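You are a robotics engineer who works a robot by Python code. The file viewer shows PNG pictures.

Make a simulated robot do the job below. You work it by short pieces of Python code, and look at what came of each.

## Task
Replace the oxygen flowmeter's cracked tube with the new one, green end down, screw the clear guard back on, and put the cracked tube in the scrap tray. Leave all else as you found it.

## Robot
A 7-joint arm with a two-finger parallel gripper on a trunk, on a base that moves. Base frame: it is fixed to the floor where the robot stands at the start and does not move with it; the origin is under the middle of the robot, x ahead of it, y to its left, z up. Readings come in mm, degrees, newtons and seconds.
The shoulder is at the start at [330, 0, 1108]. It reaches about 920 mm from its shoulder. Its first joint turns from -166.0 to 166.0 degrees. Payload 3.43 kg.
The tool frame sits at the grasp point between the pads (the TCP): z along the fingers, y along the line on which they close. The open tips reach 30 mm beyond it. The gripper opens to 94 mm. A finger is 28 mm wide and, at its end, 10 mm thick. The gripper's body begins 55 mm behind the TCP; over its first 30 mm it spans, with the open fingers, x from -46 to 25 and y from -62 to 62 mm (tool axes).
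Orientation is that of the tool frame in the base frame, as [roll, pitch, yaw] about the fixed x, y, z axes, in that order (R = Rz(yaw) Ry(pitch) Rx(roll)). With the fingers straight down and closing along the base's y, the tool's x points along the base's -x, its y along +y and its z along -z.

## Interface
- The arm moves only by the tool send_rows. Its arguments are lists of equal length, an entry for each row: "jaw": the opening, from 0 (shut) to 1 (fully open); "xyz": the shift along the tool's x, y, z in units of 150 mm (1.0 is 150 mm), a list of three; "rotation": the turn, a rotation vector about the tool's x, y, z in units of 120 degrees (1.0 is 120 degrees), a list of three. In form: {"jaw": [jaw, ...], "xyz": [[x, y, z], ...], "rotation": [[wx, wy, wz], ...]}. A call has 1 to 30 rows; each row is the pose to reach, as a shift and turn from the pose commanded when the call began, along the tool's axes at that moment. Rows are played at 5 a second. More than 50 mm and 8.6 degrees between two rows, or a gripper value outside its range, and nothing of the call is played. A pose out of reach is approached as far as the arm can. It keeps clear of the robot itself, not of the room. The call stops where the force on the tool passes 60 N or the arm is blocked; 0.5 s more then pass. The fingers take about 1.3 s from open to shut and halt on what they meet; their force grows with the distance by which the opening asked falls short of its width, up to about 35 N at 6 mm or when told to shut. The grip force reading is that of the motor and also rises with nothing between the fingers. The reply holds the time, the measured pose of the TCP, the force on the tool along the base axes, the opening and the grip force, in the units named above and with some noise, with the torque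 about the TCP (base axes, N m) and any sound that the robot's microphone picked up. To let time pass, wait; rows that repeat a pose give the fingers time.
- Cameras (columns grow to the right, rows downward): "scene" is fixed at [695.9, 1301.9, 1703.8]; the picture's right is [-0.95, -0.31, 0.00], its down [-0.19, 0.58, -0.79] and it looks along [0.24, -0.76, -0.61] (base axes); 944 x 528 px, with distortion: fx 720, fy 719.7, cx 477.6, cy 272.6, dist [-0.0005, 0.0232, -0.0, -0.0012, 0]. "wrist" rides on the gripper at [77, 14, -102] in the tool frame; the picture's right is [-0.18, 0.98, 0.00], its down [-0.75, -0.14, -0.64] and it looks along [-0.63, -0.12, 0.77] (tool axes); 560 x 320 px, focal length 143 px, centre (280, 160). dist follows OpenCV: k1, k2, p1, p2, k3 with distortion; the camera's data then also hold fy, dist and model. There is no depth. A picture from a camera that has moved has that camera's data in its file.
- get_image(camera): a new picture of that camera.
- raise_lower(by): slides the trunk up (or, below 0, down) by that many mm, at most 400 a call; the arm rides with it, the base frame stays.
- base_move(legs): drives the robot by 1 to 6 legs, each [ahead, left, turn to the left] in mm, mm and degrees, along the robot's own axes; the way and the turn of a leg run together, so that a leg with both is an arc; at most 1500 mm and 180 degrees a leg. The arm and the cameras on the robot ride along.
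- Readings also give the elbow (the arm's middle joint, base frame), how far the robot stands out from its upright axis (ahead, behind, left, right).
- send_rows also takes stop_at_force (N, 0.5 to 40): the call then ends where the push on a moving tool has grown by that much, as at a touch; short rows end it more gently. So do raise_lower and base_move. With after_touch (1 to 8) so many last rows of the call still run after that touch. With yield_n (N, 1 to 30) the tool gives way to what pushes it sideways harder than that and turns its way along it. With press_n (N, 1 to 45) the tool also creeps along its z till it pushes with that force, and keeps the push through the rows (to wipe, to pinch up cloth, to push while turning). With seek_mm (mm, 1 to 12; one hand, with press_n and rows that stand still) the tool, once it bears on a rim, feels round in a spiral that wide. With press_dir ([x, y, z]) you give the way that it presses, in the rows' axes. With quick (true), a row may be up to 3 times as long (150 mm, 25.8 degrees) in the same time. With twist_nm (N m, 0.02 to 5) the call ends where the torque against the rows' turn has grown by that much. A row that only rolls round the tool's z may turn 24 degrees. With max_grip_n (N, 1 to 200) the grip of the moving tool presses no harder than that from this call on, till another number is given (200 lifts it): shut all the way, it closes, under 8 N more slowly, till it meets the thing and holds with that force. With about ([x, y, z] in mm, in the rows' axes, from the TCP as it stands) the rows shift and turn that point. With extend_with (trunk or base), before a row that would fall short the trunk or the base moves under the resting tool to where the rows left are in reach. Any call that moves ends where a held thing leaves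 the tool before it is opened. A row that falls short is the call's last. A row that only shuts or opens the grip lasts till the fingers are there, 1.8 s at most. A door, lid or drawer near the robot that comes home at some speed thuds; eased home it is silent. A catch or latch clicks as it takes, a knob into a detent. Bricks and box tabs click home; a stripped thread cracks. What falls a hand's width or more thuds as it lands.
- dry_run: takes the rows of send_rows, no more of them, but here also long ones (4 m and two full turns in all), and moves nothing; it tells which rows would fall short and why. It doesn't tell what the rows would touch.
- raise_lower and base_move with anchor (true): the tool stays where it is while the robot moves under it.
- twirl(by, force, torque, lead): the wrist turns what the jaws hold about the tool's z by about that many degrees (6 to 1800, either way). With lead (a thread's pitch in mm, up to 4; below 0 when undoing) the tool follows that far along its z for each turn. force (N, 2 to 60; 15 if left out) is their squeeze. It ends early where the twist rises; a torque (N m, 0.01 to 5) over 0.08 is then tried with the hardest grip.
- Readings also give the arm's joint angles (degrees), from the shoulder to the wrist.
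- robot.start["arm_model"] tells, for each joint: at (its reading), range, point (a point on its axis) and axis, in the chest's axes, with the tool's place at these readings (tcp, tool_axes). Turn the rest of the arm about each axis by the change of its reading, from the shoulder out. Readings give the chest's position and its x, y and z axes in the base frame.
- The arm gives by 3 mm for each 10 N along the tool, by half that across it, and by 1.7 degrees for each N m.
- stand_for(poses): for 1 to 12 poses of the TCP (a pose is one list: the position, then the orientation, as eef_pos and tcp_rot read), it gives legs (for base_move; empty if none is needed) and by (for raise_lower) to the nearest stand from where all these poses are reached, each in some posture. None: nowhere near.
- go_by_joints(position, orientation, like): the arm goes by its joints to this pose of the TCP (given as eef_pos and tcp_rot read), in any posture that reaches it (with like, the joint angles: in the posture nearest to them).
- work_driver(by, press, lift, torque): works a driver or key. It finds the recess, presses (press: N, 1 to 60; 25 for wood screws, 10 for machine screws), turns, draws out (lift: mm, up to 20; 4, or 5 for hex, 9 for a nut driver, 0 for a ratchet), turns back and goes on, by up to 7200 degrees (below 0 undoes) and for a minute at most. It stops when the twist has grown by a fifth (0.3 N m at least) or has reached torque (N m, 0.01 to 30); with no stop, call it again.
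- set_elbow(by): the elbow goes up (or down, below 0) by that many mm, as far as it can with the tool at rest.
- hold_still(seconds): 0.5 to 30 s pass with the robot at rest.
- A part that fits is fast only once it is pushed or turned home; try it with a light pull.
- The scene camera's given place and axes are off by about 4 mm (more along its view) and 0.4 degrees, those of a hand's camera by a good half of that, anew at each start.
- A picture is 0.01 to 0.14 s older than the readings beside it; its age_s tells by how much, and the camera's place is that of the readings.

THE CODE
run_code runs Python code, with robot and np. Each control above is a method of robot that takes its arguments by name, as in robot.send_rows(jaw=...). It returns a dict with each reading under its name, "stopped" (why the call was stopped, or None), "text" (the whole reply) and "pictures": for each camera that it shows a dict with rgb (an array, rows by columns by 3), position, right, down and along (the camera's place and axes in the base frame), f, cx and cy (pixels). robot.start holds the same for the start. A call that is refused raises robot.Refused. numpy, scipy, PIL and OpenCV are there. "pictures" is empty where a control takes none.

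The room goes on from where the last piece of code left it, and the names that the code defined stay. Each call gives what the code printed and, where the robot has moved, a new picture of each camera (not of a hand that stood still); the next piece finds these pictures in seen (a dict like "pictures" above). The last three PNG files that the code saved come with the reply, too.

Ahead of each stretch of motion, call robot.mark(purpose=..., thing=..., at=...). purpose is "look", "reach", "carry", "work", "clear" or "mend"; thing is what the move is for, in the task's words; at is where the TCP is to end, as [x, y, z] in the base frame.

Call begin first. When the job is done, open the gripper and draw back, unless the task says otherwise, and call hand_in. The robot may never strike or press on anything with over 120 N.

Request:
begin()

```text
The code runs in /workdir/runs/start0.
time: 0.0
eef_pos: [595.0, 275.4, 1008.3]
tcp_rot: [-179.9, 0.1, -179.9]
wrist_force: [1.5, 0.1, 0.1]
torque: [-0.01, 0.03, 0.0]
gripper_width: 94.1
finger_force: 0.1
joint angles: [-98.2, 82.3, 65.8, 112.7, -92.1, -115.2, -13.4]
elbow: [313.7, 370.5, 1071.2]
trunk travel left (down, up): [-303.0, 307.0]
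robot x, y, heading: [0.5, 0.5, -0.2]
stands out: [658.0, 450.0, 435.0, 303.0]
chest position: [330.5, -0.0, 1108.0]
chest axes: [[1.0, 0.0, -0.0001], [0.0, 1.0, -0.0001], [0.0001, 0.0001, 1.0]]
at 0 s; pictures: scene, wrist
```

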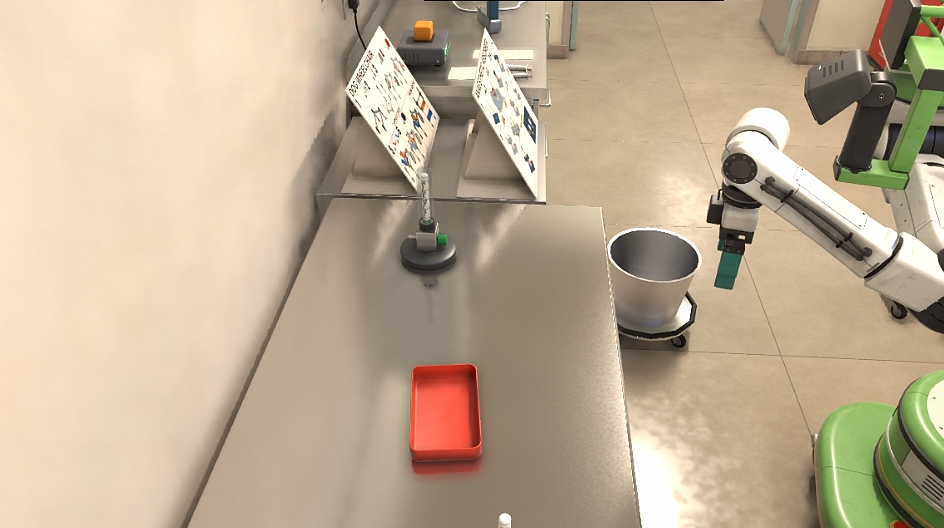

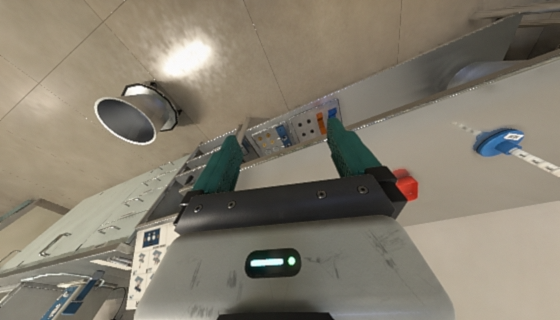

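```python
from PIL import Image
import cv2
S=robot.start
print({k:v for k,v in S.items() if k not in('pictures','text')})
for n,p in S['pictures'].items(): print(n,{k:v for k,v in p.items() if k!='rgb'})
def crop(p,box,s,name):
    im=Image.fromarray(p['rgb']).crop(box); im=im.resize((int(im.width*s),int(im.height*s)),Image.BICUBIC); im.save(name)
sc=S['pictures']['scene']; wr=S['pictures']['wrist']
crop(sc,(385,160,475,295),8,'a.png')
crop(sc,(400,350,560,528),5,'b.png')
crop(wr,(0,0,560,320),3,'c.png')
```

```text
{'stopped': None, 'time': 0.0, 'eef_pos': [595.0, 275.4, 1008.3], 'tcp_rot': [-179.9, 0.1, -179.9], 'wrist_force': [1.5, 0.1, 0.1], 'torque': [-0.01, 0.03, 0.0], 'gripper_width': 94.1, 'finger_force': 0.1, 'joint angles': [-98.2, 82.3, 65.8, 112.7, -92.1, -115.2, -13.4], 'elbow': [313.7, 370.5, 1071.2], 'trunk travel left (down, up)': [-303.0, 307.0], 'robot x, y, heading': [0.5, 0.5, -0.2], 'stands out': [658.0, 450.0, 435.0, 303.0], 'chest position': [330.5, -0.0, 1108.0], 'chest axes': [[1.0, 0.0, -0.0001], [0.0, 1.0, -0.0001], [0.0001, 0.0001, 1.0]], 'arm_model': {'at': [-98.15, 82.31, 65.79, 112.72, -92.08, -115.16, -13.39], 'range': [[-164.0, 164.0], [-66.0, 124.0], [-147.0, 147.0], [2.0, 147.0], [-164.0, 164.0], [-115.0, 115.0], [-172.0, 172.0]], 'point': [[-0.2, -0.2, 100.3], [-0.1, -0.2, 0.3], [-15.8, 109.0, -14.6], [-18.7, 370.7, -34.1], [82.0, 385.2, 12.1], [263.9, 275.5, 107.5], [264.1, 275.5, 37.5]], 'axis': [[0.0001, 0.0001, -1.0], [0.9899, 0.1418, 0.0001], [-0.1405, 0.981, -0.1337], [0.4233, -0.0625, -0.9038], [0.8798, -0.2096, 0.4266], [-0.2313, -0.9729, -0.0008], [0.0016, 0.0005, -1.0]], 'slides': [False, False, False, False, False, False, False], 'tcp': [264.3, 275.6, -97.5], 'tool_axes': [[-1.0, -0.0002, -0.0016], [-0.0002, 1.0, 0.0005], [0.0016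, 0.0005, -1.0]]}}
scene {'position': array([ 695.9, 1301.9, 1703.8]), 'right': array([-0.9515, -0.3077,  0.    ]), 'down': array([-0.1869,  0.578 , -0.7944]), 'along': array([ 0.2444, -0.7558, -0.6074]), 'f': 720.0, 'cx': 477.6, 'cy': 272.6, 'fy': 719.7, 'dist': array([-0.0005,  0.0232, -0.    , -0.0012,  0.    ]), 'model': 'radial', 'age_s': 0.079}
wrist {'position': array([ 518.5,  289.3, 1112.5]), 'right': array([1.849e-01, 9.827e-01, 9.000e-04]), 'down': array([ 0.7515, -0.142 ,  0.6442]), 'along': array([ 0.6332, -0.1184, -0.7648]), 'f': 142.9, 'cx': 280.0, 'cy': 160.0, 'age_s': 0.051}
at 0 s; pictures: a.png, b.png, c.png
```

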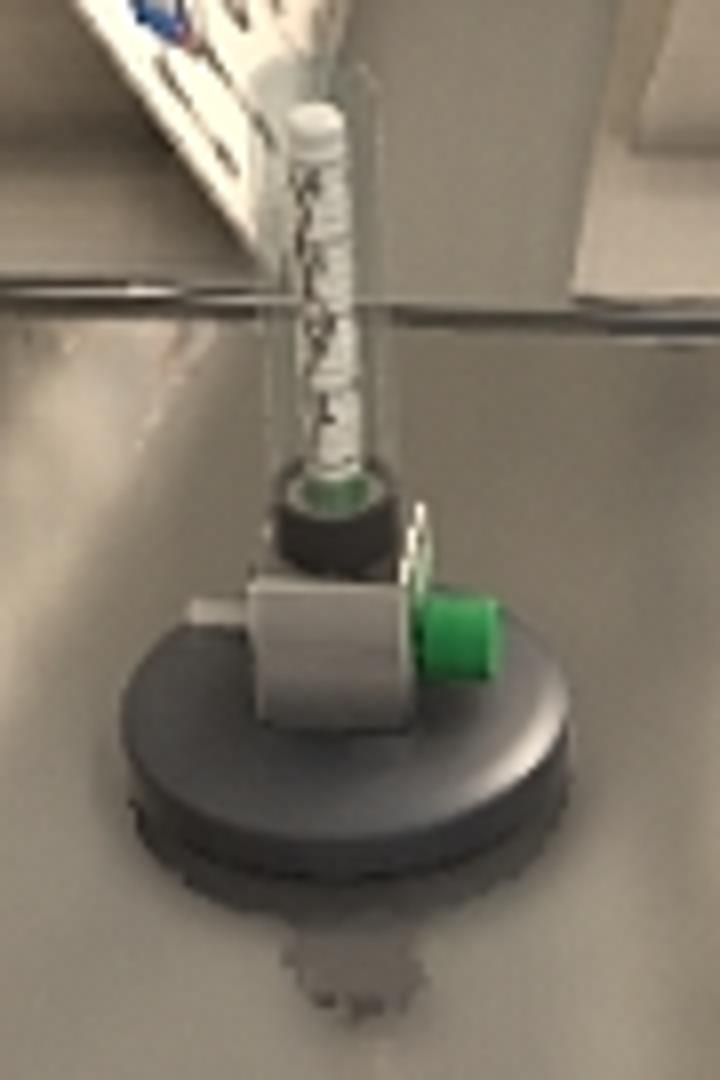

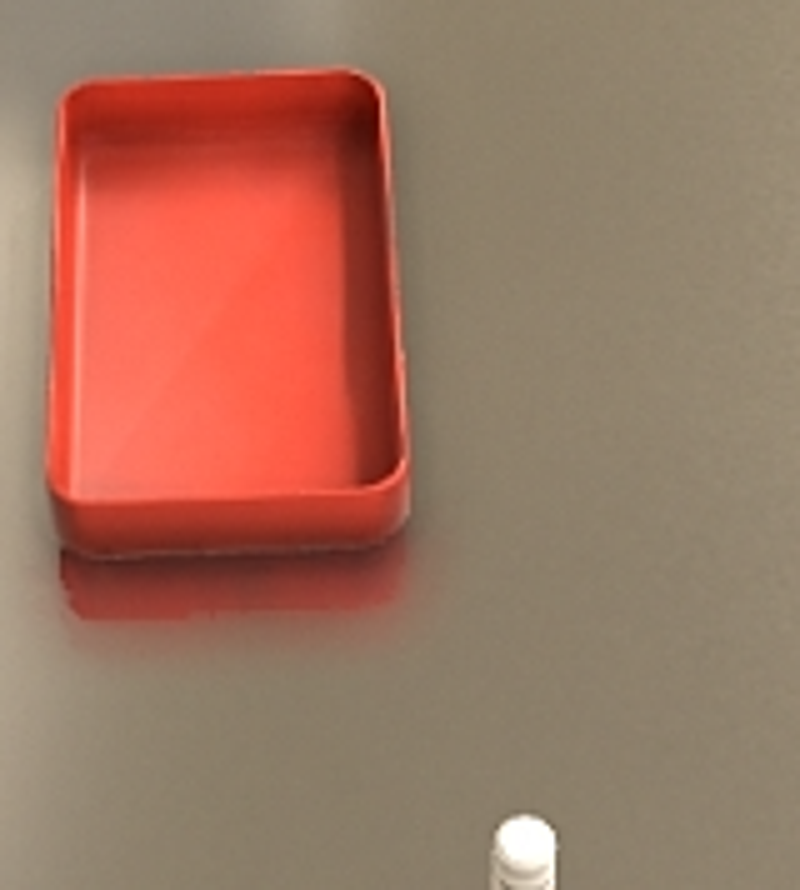

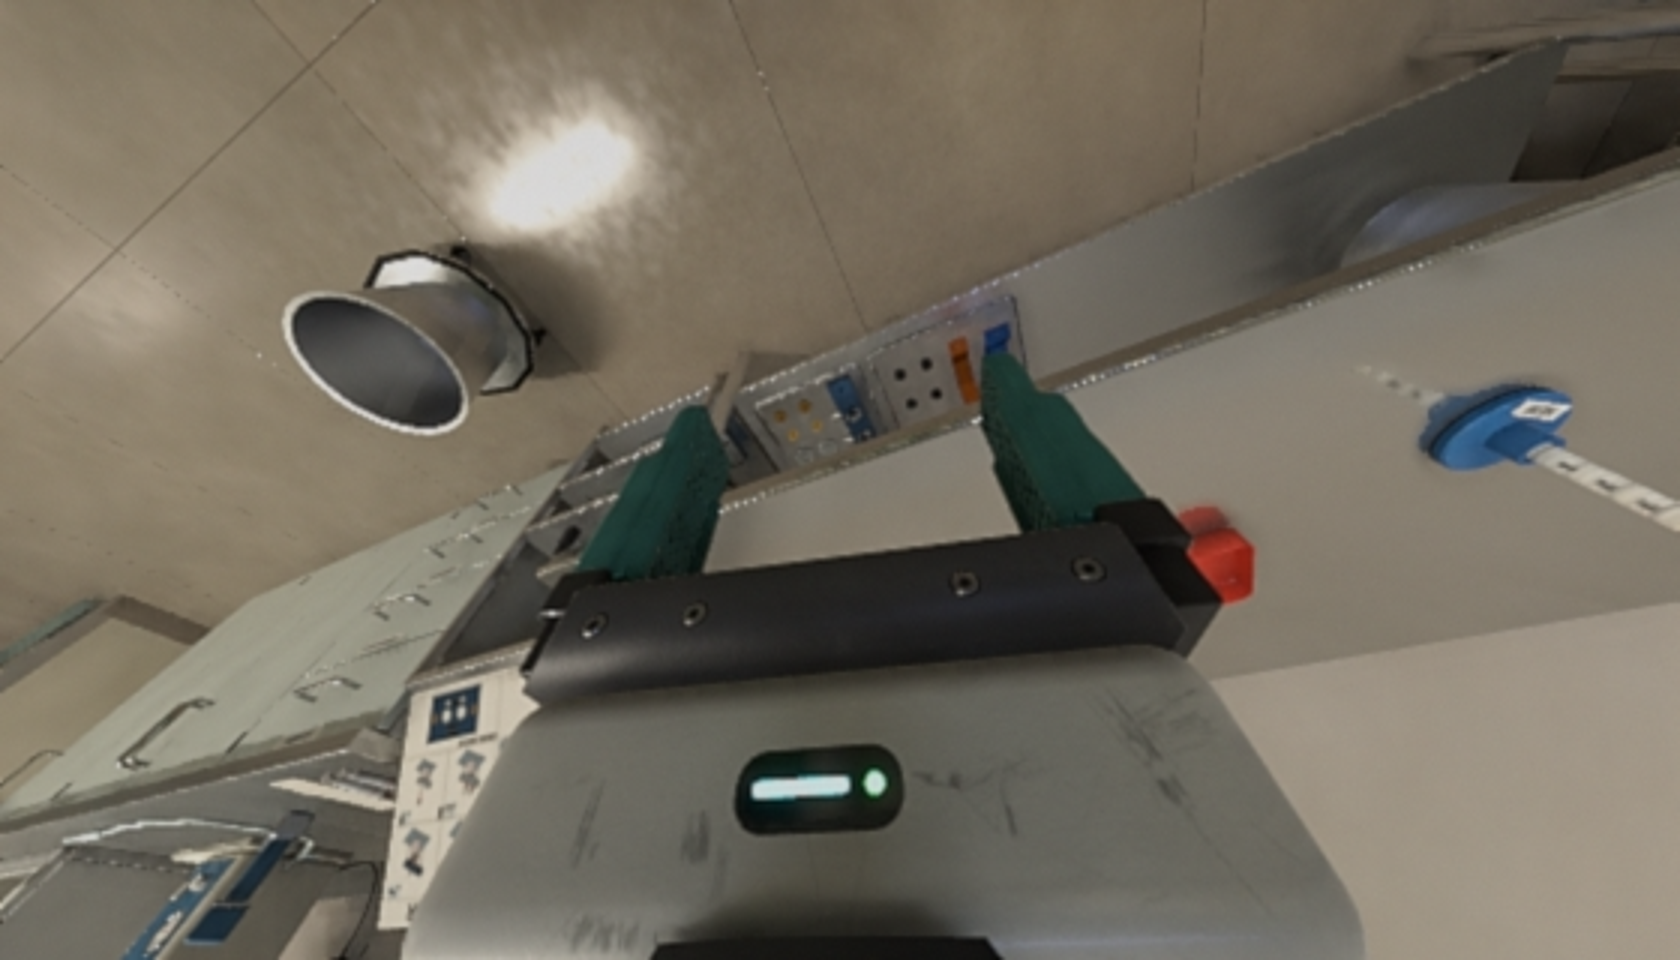

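```python
from scipy.spatial.transform import Rotation as Rot
def ray(p,u,v):
    fx=p['f']; fy=p.get('fy',fx)
    if 'dist' in p:
        K=np.array([[fx,0,p['cx']],[0,fy,p['cy']],[0,0,1]])
        x,y=cv2.undistortPoints(np.array([[[u,v]]],float),K,np.array(p['dist'],float))[0,0]
    else: x,y=(u-p['cx'])/fx,(v-p['cy'])/fy
    d=np.array(p['along'])+x*np.array(p['right'])+y*np.array(p['down'])
    return np.array(p['position'],float),d/np.linalg.norm(d)
def atz(p,u,v,z):
    o,d=ray(p,u,v); return o+d*(z-o[2])/d[2]
def proj(p,X):
    X=np.atleast_2d(np.array(X,float))-p['position']
    c=np.stack([X@p['right'],X@p['down'],X@p['along']],1)
    fx=p['f']; fy=p.get('fy',fx)
    K=np.array([[fx,0,p['cx']],[0,fy,p['cy']],[0,0,1]])
    uv,_=cv2.projectPoints(c,np.zeros(3),np.zeros(3),K,np.array(p.get('dist',np.zeros(5)),float))
    return uv[:,0]
def tri(rs):
    A=np.zeros((3,3));b=np.zeros(3)
    for o,d in rs:
        M=np.eye(3)-np.outer(d,d);A+=M;b+=M@o
    X=np.linalg.solve(A,b)
    return X,[np.linalg.norm(np.cross(X-o,d)) for o,d in rs]
np.set_printoptions(precision=1,suppress=True)
for z in (750,800,850,900):
    print(z,'edge scene',atz(sc,602,208,z),atz(sc,637,520,z),'wrist',atz(wr,725/3,511/3,z),atz(wr,1080/3,385/3,z),atz(wr,1440/3,256/3,z),atz(wr,1660/3,178/3,z))
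    print('  back',atz(sc,331,198,z),atz(sc,199,520,z),'tray',atz(sc,412,460,z),atz(sc,481,457,z),atz(wr,1240/3,537/3,z),'flow',atz(sc,428.5,257,z),'blue',atz(wr,1495/3,425/3,z))
crop(wr,(380,100,560,220),7,'c.png')
```

```text
750 edge scene [ 867.9 -229.9  750. ] [662.7 624.5 750. ] wrist [840.4  91.4 750. ] [746.4 474.4 750. ] [683.  727.9 750. ] [654.8 843.8 750. ]
  back [1526.6  -66.   750. ] [1289.2  826.1  750. ] tray [1026.6  625.6  750. ] [921.7 585.4 750. ] [1002.5  705.9  750. ] flow [1202.3   94.1  750. ] blue [869.5 889.7 750. ]
800 edge scene [ 858.9 -149.6  800. ] [664.4 660.  800. ] wrist [796.  118.7 800. ] [714.9 448.9 800. ] [660.3 667.4 800. ] [636.  767.3 800. ]
  back [1483.1    5.7  800. ] [1258.1  851.   800. ] tray [1009.3  661.   800. ] [909.8 622.9 800. ] [935.7 648.5 800. ] flow [1175.7  157.4  800. ] blue [821.1 806.9 800. ]
850 edge scene [849.9 -69.3 850. ] [666.1 695.5 850. ] wrist [751.6 146.  850. ] [683.5 423.4 850. ] [637.6 606.9 850. ] [617.2 690.8 850. ]
  back [1439.5   77.4  850. ] [1227.  876.  850.] tray [992.  696.5 850. ] [898.  660.5 850. ] [869. 591. 850.] flow [1149.2  220.7  850. ] blue [772.7 724.1 850. ]
900 edge scene [840.9  11.  900. ] [667.9 731.1 900. ] wrist [707.2 173.3 900. ] [652.1 397.8 900. ] [614.9 546.4 900. ] [598.4 614.3 900. ]
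  back [1396.   149.1  900. ] [1195.9  900.9  900. ] tray [974.6 731.9 900. ] [886.2 698.1 900. ] [802.2 533.5 900. ] flow [1122.6  284.   900. ] blue [724.3 641.2 900. ]
at 0 s; pictures: c.png
```

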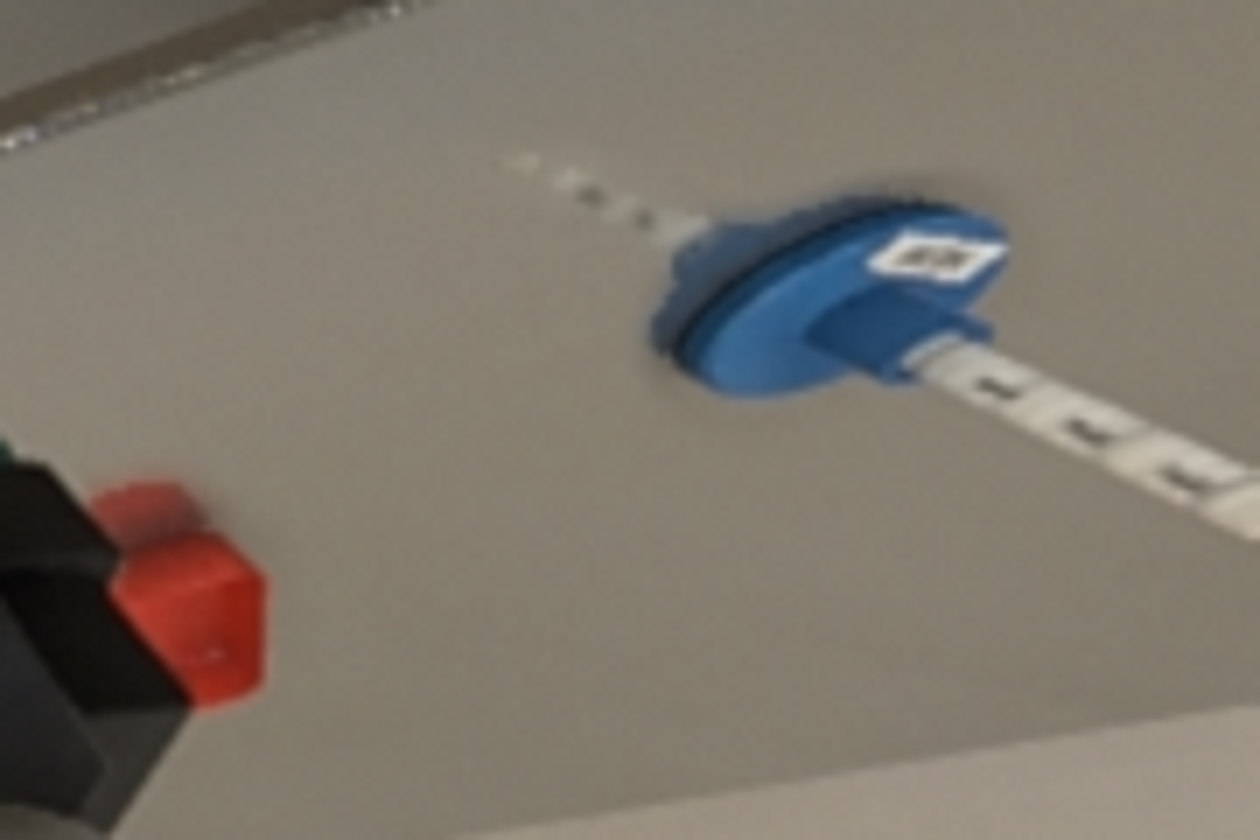

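```python
print(tri([ray(sc,480,446),ray(wr,418,182)]))
print(tri([ray(sc,480,456.5),ray(wr,411.5,176)]))
print(tri([ray(sc,411,448),ray(wr,417,199.3)]))
for z in (800,810,820):
    a=atz(sc,602,208,z);b=atz(sc,637,520,z);n=np.cross(b-a,[0,0,1]);n/=np.linalg.norm(n)
    print(z,n*100,[round((atz(wr,u/3,v/3,z)-a)@n,1) for u,v in((725,511),(1080,385),(1440,256),(1660,178))])
zt=810
# flowmeter
def cs(u,v): return 385+u/8-.5,160+v/8-.5
for nm,uv,z in [('base front bottom',(345,878),zt),('base L',(122,722),zt+20),('base R',(570,705),zt+20),('base front top',(345,836),zt+20)]:
    print(nm,atz(sc,*cs(*uv),z))
c=(atz(sc,*cs(122,722),zt+20)+atz(sc,*cs(570,705),zt+20))/2
print(c)
for z in range(810,1100,20):
    uv=proj(sc,[c[0],c[1],z])[0]; print(z,(uv-[385,160]+.5)*8)
print('blue',atz(wr,380+840/7,100+300/7,zt+10))
for z in (940,960,980): print(atz(sc,504.5,518,z))
print(np.linalg.norm(c-sc['position']),(c-sc['position'])@sc['along'])
```

```text
(array([909.1, 629.3, 833.2]), [np.float64(0.6200051786296626), np.float64(0.6200051786297954)])
(array([909.6, 628.5, 807.8]), [np.float64(0.15011284204347877), np.float64(0.15011284204332195)])
(array([1006.8,  664.7,  832.1]), [np.float64(1.3388090466092148), np.float64(1.3388090466093578)])
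800 [97.2 23.4 -0. ] [np.float64(1.5), np.float64(-0.2), np.float64(-2.2), np.float64(-2.6)]
810 [97.2 23.4 -0. ] [np.float64(-7.9), np.float64(-9.5), np.float64(-11.5), np.float64(-11.8)]
820 [97.2 23.4 -0. ] [np.float64(-17.2), np.float64(-18.8), np.float64(-20.7), np.float64(-21.0)]
base front bottom [1156.8  210.5  810. ]
base L [1226.   189.9  830. ]
base R [1117.5  146.8  830. ]
base front top [1152.8  218.5  830. ]
[1171.7  168.3  830. ]
810 [349.7 775.3]
830 [346.5 713.4]
850 [343.3 650.5]
870 [340.  586.6]
890 [336.6 521.6]
910 [333.2 455.5]
930 [329.7 388.3]
950 [326.2 320. ]
970 [322.5 250.5]
990 [318.9 179.8]
1010 [315.1 107.9]
1030 [311.3  34.7]
1050 [307.5 -39.8]
1070 [ 303.5 -115.7]
1090 [ 299.5 -192.9]
blue [806.5 780.4 820. ]
[822.  805.9 940. ]
[818.7 818.9 960. ]
[815.4 831.9 980. ]
1508.2813142050607 1503.7880449999325
at 0 s; pictures: none, as the robot has not moved
```

```python
zt=803
n=np.array([.972,.234,0]);t=np.array([-.234,.972,0])
print('base front',atz(sc,816,470,200),atz(sc,825,420,230),'bucket',atz(sc,653,255,350))
tray=[atz(sc,u,v,832) for u,v in((411,366.5),(476.5,363),(481.5,447),(409.5,450))]
for p in tray: print(p,p@n,p@t)
trayc=np.mean(tray,0);print(trayc)
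F=(atz(sc,*cs(122,722),zt+20)+atz(sc,*cs(570,705),zt+20))/2;print(F)
poses=[[F[0],F[1],985,180,0,180],[F[0],F[1],1140,180,0,180],[trayc[0],trayc[1],840,180,0,180],[820,805,920,180,0,-140],[820,805,1050,180,0,-140]]
print(robot.stand_for(poses=poses))
AM=S['arm_model']
def fk(q):
    R=np.eye(3);p=np.zeros(3);pts=[]
    for i in range(7):
        a=np.array(AM['axis'][i]);a=a/np.linalg.norm(a);c=np.array(AM['point'][i])
        pts.append(R@c+p)
        Ri=Rot.from_rotvec(a*np.radians(q[i]-AM['at'][i])).as_matrix()
        p=p+R@(c-Ri@c);R=R@Ri
    return R@np.array(AM['tcp'])+p,R@np.array(AM['tool_axes']).T,np.array(pts)
print(fk(np.zeros(7)))
crop(sc,(680,0,944,528),2,'a.png')
```

```text
base front [232.9 -50.4 200. ] [ 211.5 -202.4  230. ] bucket [ 735.  -643.7  350. ]
[1073.5  502.5  832. ] 1161.0581676991205 237.24456613724433
[970.  460.2 832. ] 1050.5556420470525 220.36789669410544
[907.2 629.  832. ] 1028.9961124962824 399.06531766271837
[1008.8  667.7  832. ] 1136.7556935855239 412.90985083166464
[989.9 564.8 832. ]
[1175.5  159.3  823. ]
{'stopped': None, 'text': 'legs: [[375.0, 300.0, 0.0]]\nby: 0.0', 'legs': [[375.0, 300.0, 0.0]], 'by': 0.0, 'pictures': {}}
(array([   0. ,  -64.6, -904.8]), array([[-1., -0.,  0.],
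       [-0.,  1.,  0.],
       [-0.,  0., -1.]]), array([[  -0.2,   -0.2,  100.3],
       [  -0.2,   -0.3,    0.3],
       [  -0.2,   -0.2, -111. ],
       [  37.3,   -0.2, -370.8],
       [  -0.1,   -0.2, -476. ],
       [  -0.1,  -64.7, -699.8],
       [   0. ,  -64.7, -769.8]]))
at 0 s; pictures: scene, wrist, a.png
```

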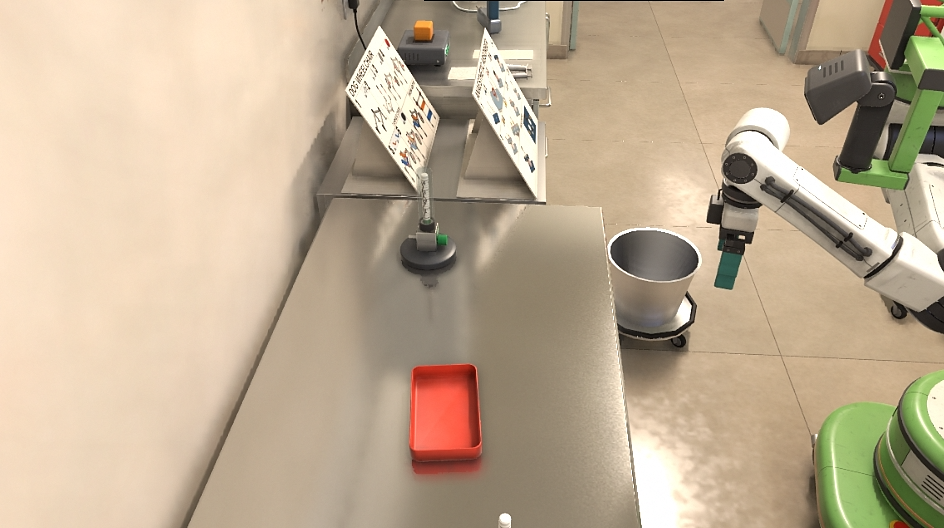

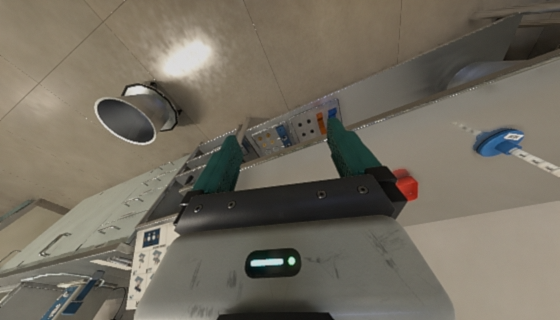

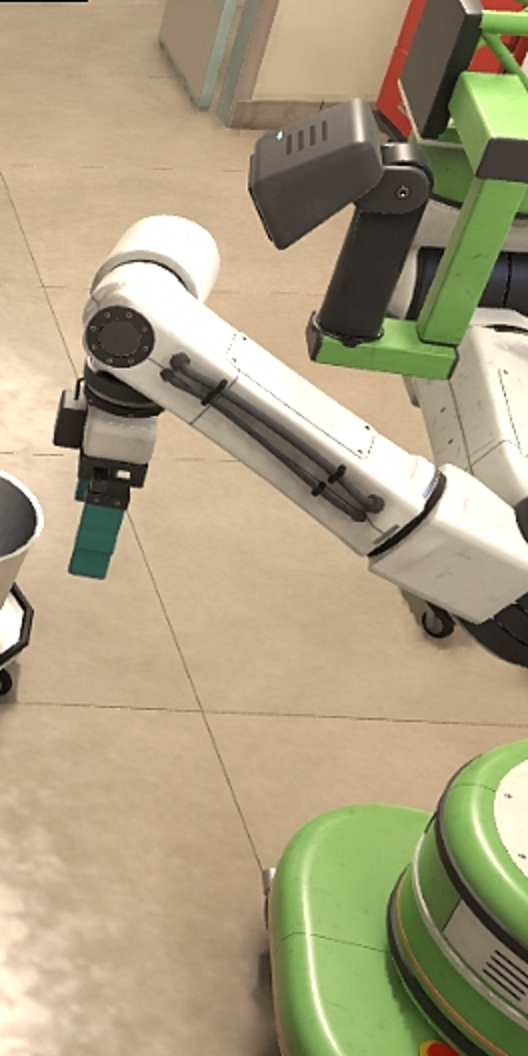

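```python
def show(r):
    print({k:v for k,v in r.items() if k in('stopped','time','eef_pos','tcp_rot','wrist_force','torque','gripper_width','finger_force','joint angles','elbow')})
    ex=[l for l in r['text'].split('\n') if not any(l.startswith(k) for k in('time','eef_pos','tcp_rot','wrist_force','torque','gripper_width','finger_force','joint angles','elbow','trunk travel','robot x','stands out','chest'))]
    if ex: print('  ',ex)
robot.mark(purpose='reach',thing='clear guard',at=[1176,159,990])
r=robot.raise_lower(by=140);show(r)
r=robot.base_move(legs=[[330,190,13.5]]);print(r['text'])
```

```text
{'stopped': None, 'time': 2.3, 'eef_pos': [594.8, 277.4, 1147.9], 'tcp_rot': [-179.9, 0.1, -179.9], 'wrist_force': [-0.6, -0.8, -0.1], 'torque': [0.01, -0.01, -0.02], 'gripper_width': 94.1, 'finger_force': 0.1, 'joint angles': [-98.2, 82.1, 65.9, 112.7, -91.9, -115.1, -13.2], 'elbow': [308.6, 370.0, 1213.3]}
time: 5.5
eef_pos: [818.0, 635.7, 1149.5]
tcp_rot: [-180.0, 0.1, -166.4]
wrist_force: [-0.3, -0.2, -0.3]
torque: [0.0, 0.02, 0.01]
gripper_width: 94.1
finger_force: 0.1
joint angles: [-98.2, 82.1, 65.9, 112.8, -91.9, -115.1, -13.4]
elbow: [520.5, 662.5, 1214.6]
trunk travel left (down, up): [-444.0, 166.0]
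robot x, y, heading: [309.3, 226.0, 13.9]
stands out: [658.0, 450.0, 435.0, 337.0]
chest position: [628.1, 306.4, 1248.1]
chest axes: [[0.9719, 0.2356, -0.0002], [-0.2356, 0.9719, -0.0002], [0.0002, 0.0002, 1.0]]
at 6 s; pictures: scene, wrist
```

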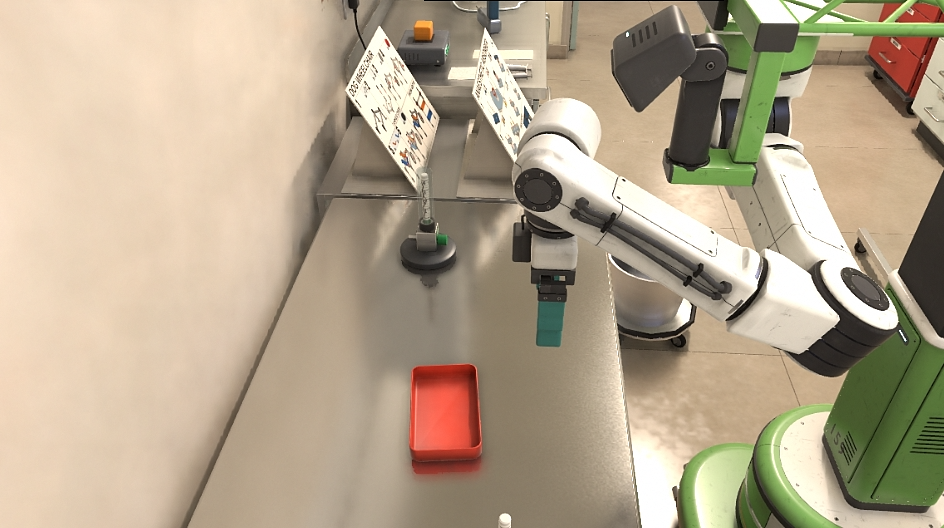

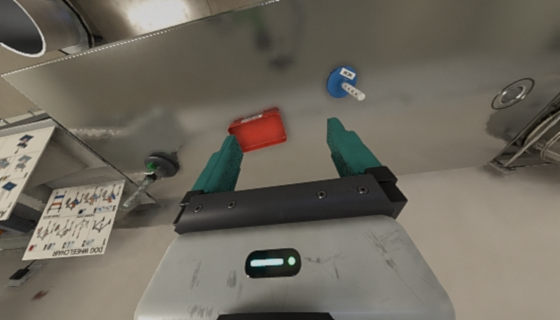

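```python
def avg(cam,k=6):
    ps=[robot.get_image(camera=cam)['pictures'][cam] for i in range(k)]
    p=dict(ps[-1]);p['rgb']=np.mean([q['rgb'].astype(float) for q in ps],0).round().astype(np.uint8)
    for key in('position','right','down','along'): p[key]=np.mean([q[key] for q in ps],0)
    return p
w1=seen['wrist'];s1=seen['scene']
print({k:v for k,v in w1.items() if k!='rgb'})
crop(w1,(110,140,190,220),10,'a.png')
crop(w1,(315,55,375,115),14,'b.png')
crop(w1,(220,95,300,160),10,'c.png')
```

```text
{'position': array([ 741.3,  631.9, 1251.8]), 'right': array([-0.1,  1. , -0. ]), 'down': array([0.8, 0. , 0.6]), 'along': array([ 0.6,  0. , -0.8]), 'f': 142.9, 'cx': 280.0, 'cy': 160.0, 'age_s': 0.048}
at 6 s; pictures: a.png, b.png, c.png
```

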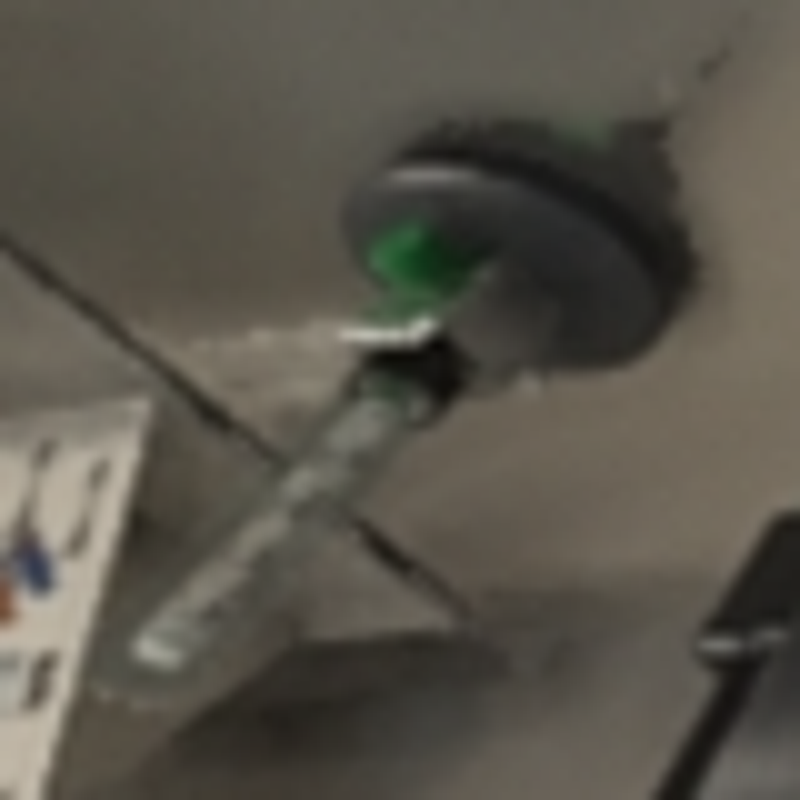

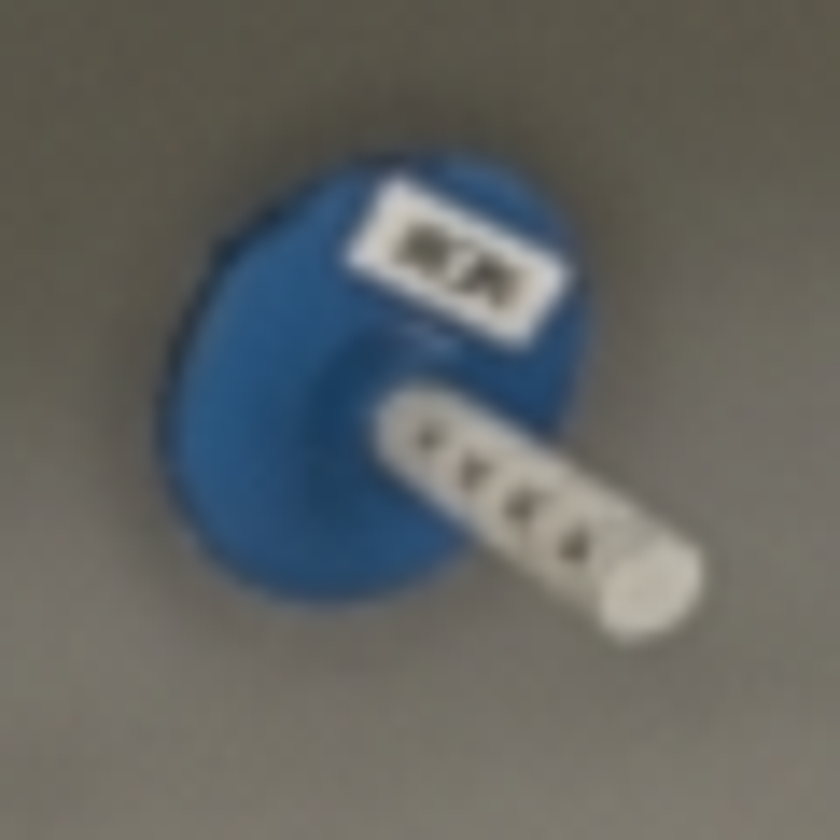

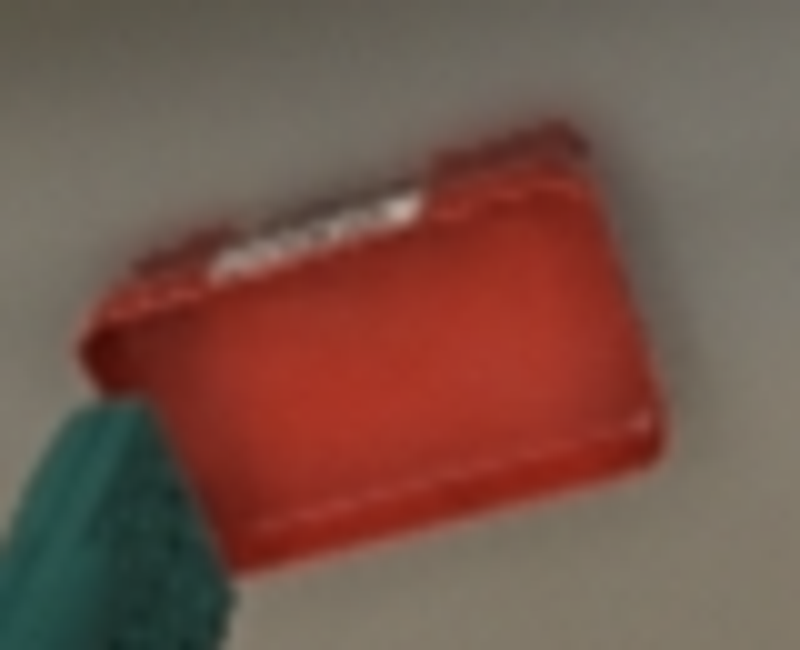

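```python
np.set_printoptions(precision=2,suppress=True)
print('old top',tri([ray(sc,385+316/8,160+118/8),ray(w1,110+152/10,140+655/10)]))
print('collar top',tri([ray(sc,385+335/8,160+492/8),ray(w1,110+390/10,140+392/10)]))
print('new top',tri([ray(sc,400+526/5,350+838/5),ray(w1,315+652/14,55+592/14)]))
print('label',tri([ray(wr,380+937/7,100+258/7),ray(w1,315+458/14,55+265/14)]))
print('blue',tri([ray(wr,380+850/7,100+303/7),ray(w1,315+385/14,55+380/14)]))
```

```text
old top (array([1178.16,  151.91,  994.17]), [np.float64(1.7824835917465536), np.float64(1.7824835917466866)])
collar top (array([1179.68,  147.66,  880.11]), [np.float64(2.646725185418473), np.float64(2.6467251854182745)])
new top (array([822.41, 805.68, 941.27]), [np.float64(1.2421867542732854), np.float64(1.2421867542732772)])
label (array([802.13, 816.83, 810.02]), [np.float64(0.22587380583469785), np.float64(0.2258738058346271)])
blue (array([823.58, 811.54, 804.43]), [np.float64(0.5509134408848791), np.float64(0.5509134408850171)])
at 6 s; pictures: none, as the robot has not moved
```

```python
last=r
def RM(rpy): return Rot.from_euler('xyz',rpy,degrees=True).as_matrix()
def pose(r=None):
    r=r or last
    return np.array(r['eef_pos'],float),RM(r['tcp_rot'])
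def plan(wps,jaw,start=None,v=40,w=7.5,blend=30,jaw0=None,minrows=2,acc=2.0):
    """wps: list of (pos,R); smooth rows through them"""
    p0,R0=start or pose()
    P=[p0]+[np.array(p,float) for p,_ in wps];Rs=[R0]+[R for _,R in wps]
    ds=[max(np.linalg.norm(P[i+1]-P[i])/v,np.degrees(Rot.from_matrix(Rs[i].T@Rs[i+1]).magnitude())/w,1e-3) for i in range(len(wps))]
    s=np.r_[0,np.cumsum(ds)];L=s[-1]
    from scipy.spatial.transform import Slerp
    sl=Slerp(s,Rot.from_matrix(Rs));P=np.array(P)
    def at(x):
        h=min(blend/v,x,L-x);xs=np.clip(np.linspace(x-h,x+h,9),0,L)
        return np.array([np.interp(xs,s,P[:,k]).mean() for k in range(3)]),sl(xs).mean().as_matrix()
    N=max(minrows,int(np.ceil(L+acc)))
    vel=np.minimum(1,np.minimum((np.arange(N)+1)/(acc+1),(N-np.arange(N))/(acc+1)))
    xs=np.cumsum(vel)/vel.sum()*L
    ps=[at(min(x,L)) for x in xs]
    j=[jaw]*N if jaw0 is None else list(np.linspace(jaw0,jaw,N+1)[1:])
    return dict(jaw=[float(a) for a in j],xyz=[list(map(float,R0.T@(p-p0)/150)) for p,_ in ps],rotation=[list(map(float,np.degrees(Rot.from_matrix(R0.T@R).as_rotvec())/120)) for _,R in ps])
def send(rows,**kw):
    global last
    last=robot.send_rows(**rows,**kw);show(last);return last
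Rd=RM([180,0,-166.4])
rows=plan([([1178,151,1060],Rd)],60/94,jaw0=1,v=45)
print(len(rows['jaw']),robot.dry_run(**rows)['text'])
```

```text
16 every row is in reach
at 6 s; pictures: scene, wrist
```

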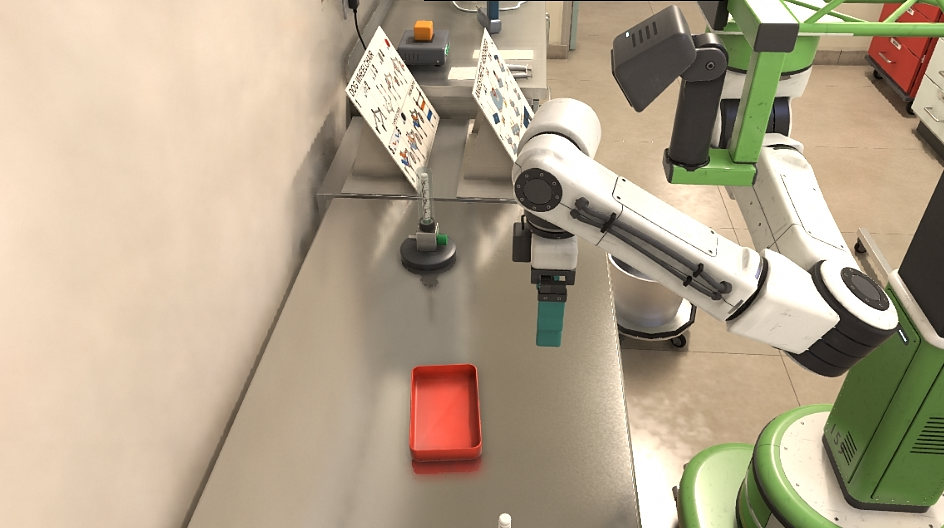

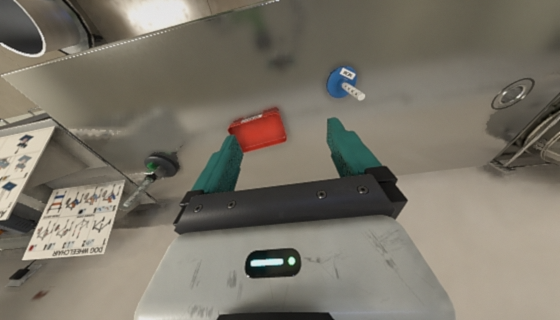

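```python
s1=avg('scene');w1=avg('wrist')
robot.mark(purpose='reach',thing='clear guard',at=[1178,151,985])
rows=plan([([1178,151,1055],Rd)],66/94,jaw0=1,v=45)
send(rows)
w2=avg('wrist');s2=avg('scene')
crop(w2,(225,50,345,160),8,'a.png')
crop(s2,(385,110,475,285),6,'b.png')
```

```text
{'stopped': None, 'time': 10.5, 'eef_pos': [1178.0, 150.8, 1055.7], 'tcp_rot': [179.9, -0.1, -166.6], 'wrist_force': [0.0, -0.5, 0.0], 'torque': [0.03, 0.01, 0.02], 'gripper_width': 65.0, 'finger_force': 0.0, 'joint angles': [-9.2, 87.2, 83.8, 71.9, -85.4, -95.2, -62.2], 'elbow': [982.4, 412.8, 1235.9]}
   ["joints allow a turn about the tool's z of: [230.0, -110.0]"]
at 11 s; pictures: scene, wrist, a.png, b.png
```

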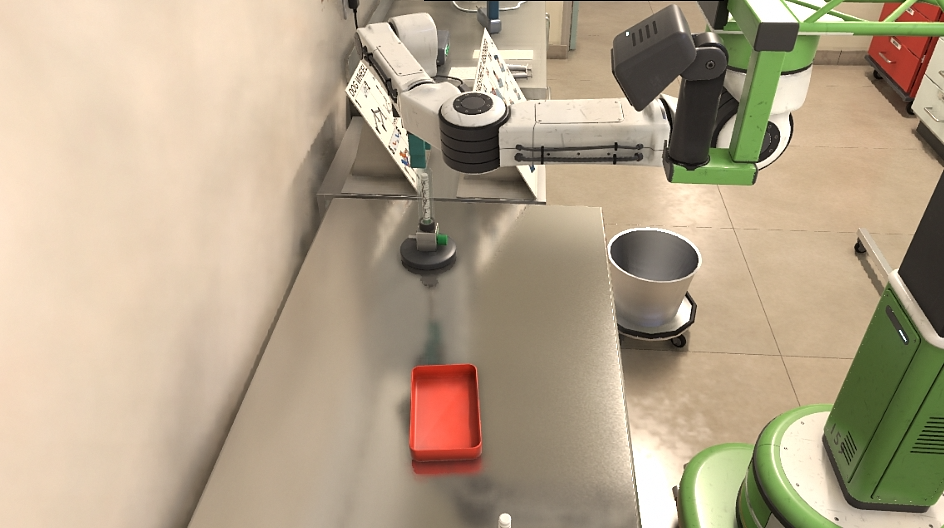

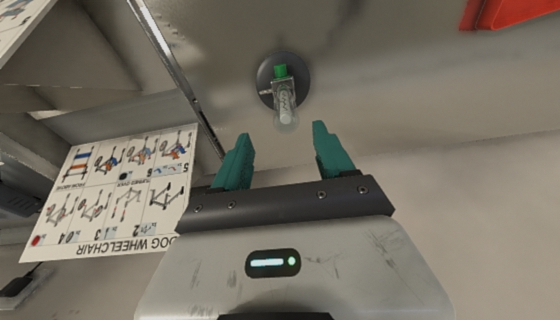

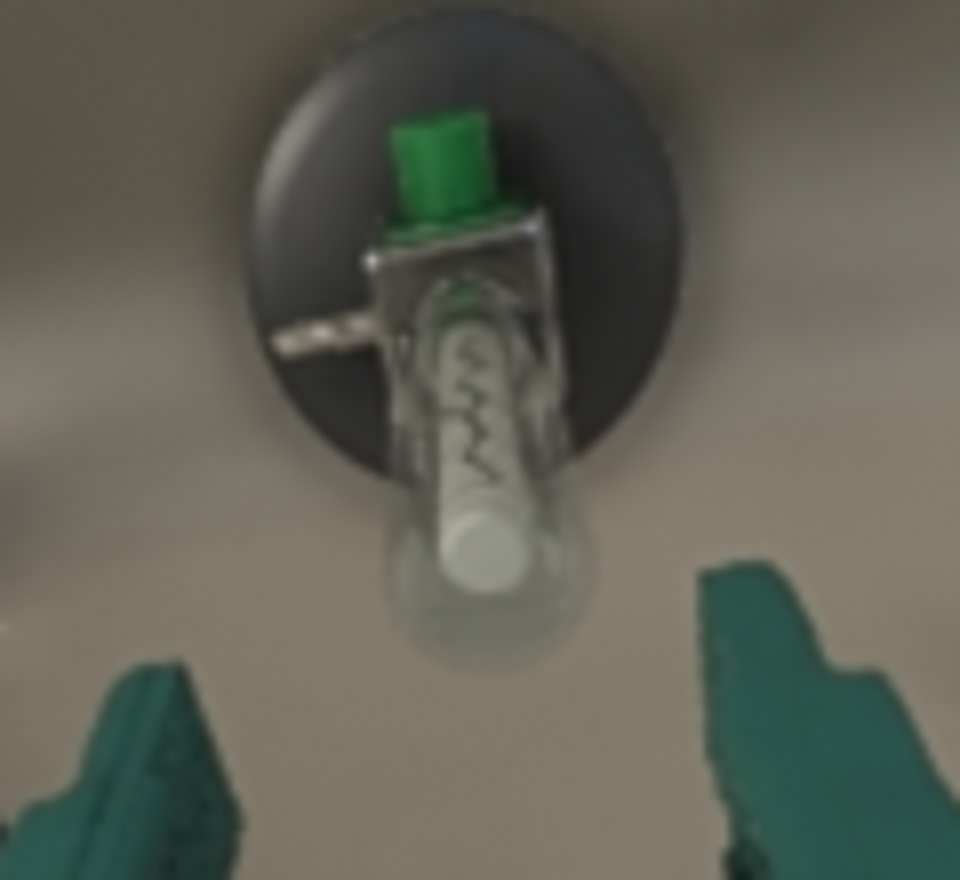

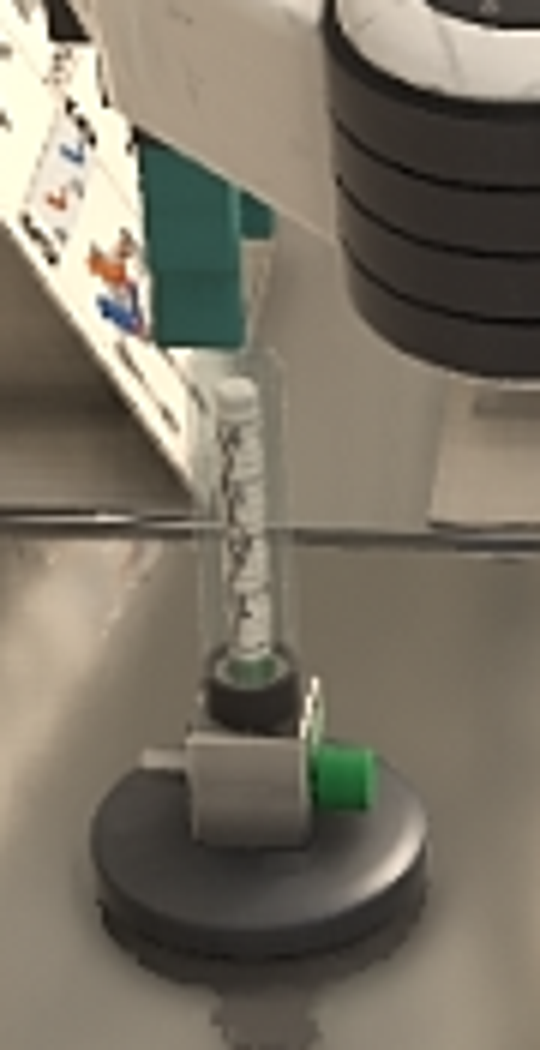

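```python
p,R=pose()
def c2(uv,x0,y0,s): return (uv-[x0,y0])*s
print('scene tips',c2(proj(s2,[p+R@np.array(a) for a in([0,42.5,30],[14,42.5,30],[-14,42.5,30],[14,-32.5,30])]),385,110,6))
print('wrist tips',c2(proj(w2,[p+R@np.array(a) for a in([14,-32.5,30],[14,32.5,30],[-14,-32.5,30],[-14,32.5,30])]),225,50,8))
print('axis',c2(proj(w2,[[p[0],p[1],z] for z in(1003,994,880,823)]),225,50,8))
print(R.T@(w2['position']-p))
rt=ray(w2,225+485/8,50+552/8)
print(tri([rt,ray(w1,110+152/10,140+655/10)]),tri([rt,ray(sc,385+316/8,160+118/8)]))
for z in(988,991,994,997):print(atz(w2,225+485/8,50+552/8,z))
print('base',[atz(w2,225+u/8,50+v/8,821) for u,v in((247,255),(682,235),(460,8))])
crop(s1,(520,290,580,360),10,'a.png')
p1=np.array([818.0, 635.7, 1149.5]);R1=RM([-180.0, 0.1, -166.4])
print(c2(proj(s1,[p1+R1@np.array(a) for a in([14,57,30],[-14,57,30],[14,-47,30])]),520,290,10))
```

```text
scene tips [[214.39 371.53]
 [258.36 373.21]
 [170.47 369.86]
 [288.66 260.98]]
wrist tips [[174.63 633.09]
 [688.86 543.65]
 [239.34 807.4 ]
 [698.43 736.73]]
axis [[444.25 608.22]
 [444.04 581.32]
 [442.35 363.1 ]
 [441.86 300.75]]
[  76.03   13.62 -101.94]
(array([1173.42,  157.14,  994.9 ]), [np.float64(0.8836408819376967), np.float64(0.8836408819377469)]) (array([1173.38,  156.78,  998.52]), [np.float64(2.1940648700495866), np.float64(2.1940648700497842)])
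[1175.62  157.11  988.  ]
[1174.3   156.92  991.  ]
[1172.99  156.72  994.  ]
[1171.67  156.53  997.  ]
base [array([1169.94,   99.01,  821.  ]), array([1159.72,  212.63,  821.  ]), array([1115.5 ,  151.95,  821.  ])]
[[416.9  607.34]
 [177.23 594.62]
 [403.05  47.54]]
at 11 s; pictures: a.png
```

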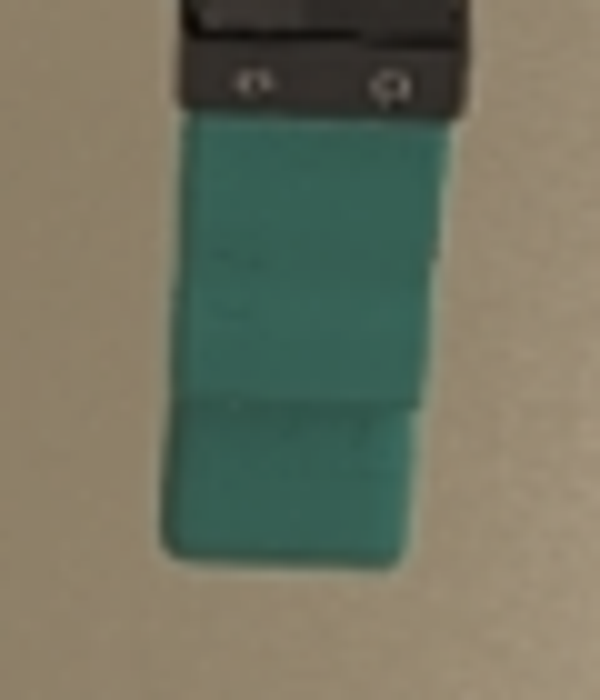

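```python
def Rz(a): return Rot.from_euler('z',a,degrees=True).as_matrix()
def snap(k=6):
    rs=[robot.get_image(camera='wrist') for i in range(k)]
    ps=[r['pictures']['wrist'] for r in rs]
    p=dict(ps[-1]);p['rgb']=np.mean([q['rgb'].astype(float) for q in ps],0).round().astype(np.uint8)
    for key in('position','right','down','along'): p[key]=np.mean([q[key] for q in ps],0)
    p['tcp'],p['R']=pose();p['w']=last['gripper_width']
    return p
w2['tcp'],w2['R']=pose();w2['w']=65
w1['tcp'],w1['R']=p1,R1
wr=dict(wr);wr['tcp'],wr['R']=pose(S)
rows=plan([([1175,156,1020],Rd@Rz(90))],66/94,w=8.2)
send(rows)
w3=snap();s3=avg('scene')
crop(w3,(225,50,345,180),8,'a.png')
crop(s3,(385,110,475,285),6,'b.png')
```

```text
{'stopped': None, 'time': 13.6, 'eef_pos': [1175.1, 156.5, 1018.4], 'tcp_rot': [179.9, 0.3, 103.8], 'wrist_force': [-0.3, 0.0, 0.7], 'torque': [0.02, -0.02, 0.0], 'gripper_width': 65.0, 'finger_force': 0.1, 'joint angles': [-10.7, 85.0, 86.9, 73.3, -84.4, -91.2, 27.5], 'elbow': [978.6, 421.3, 1219.4]}
   ["joints allow a turn about the tool's z of: [140.0, -200.0]"]
at 14 s; pictures: scene, wrist, a.png, b.png
```

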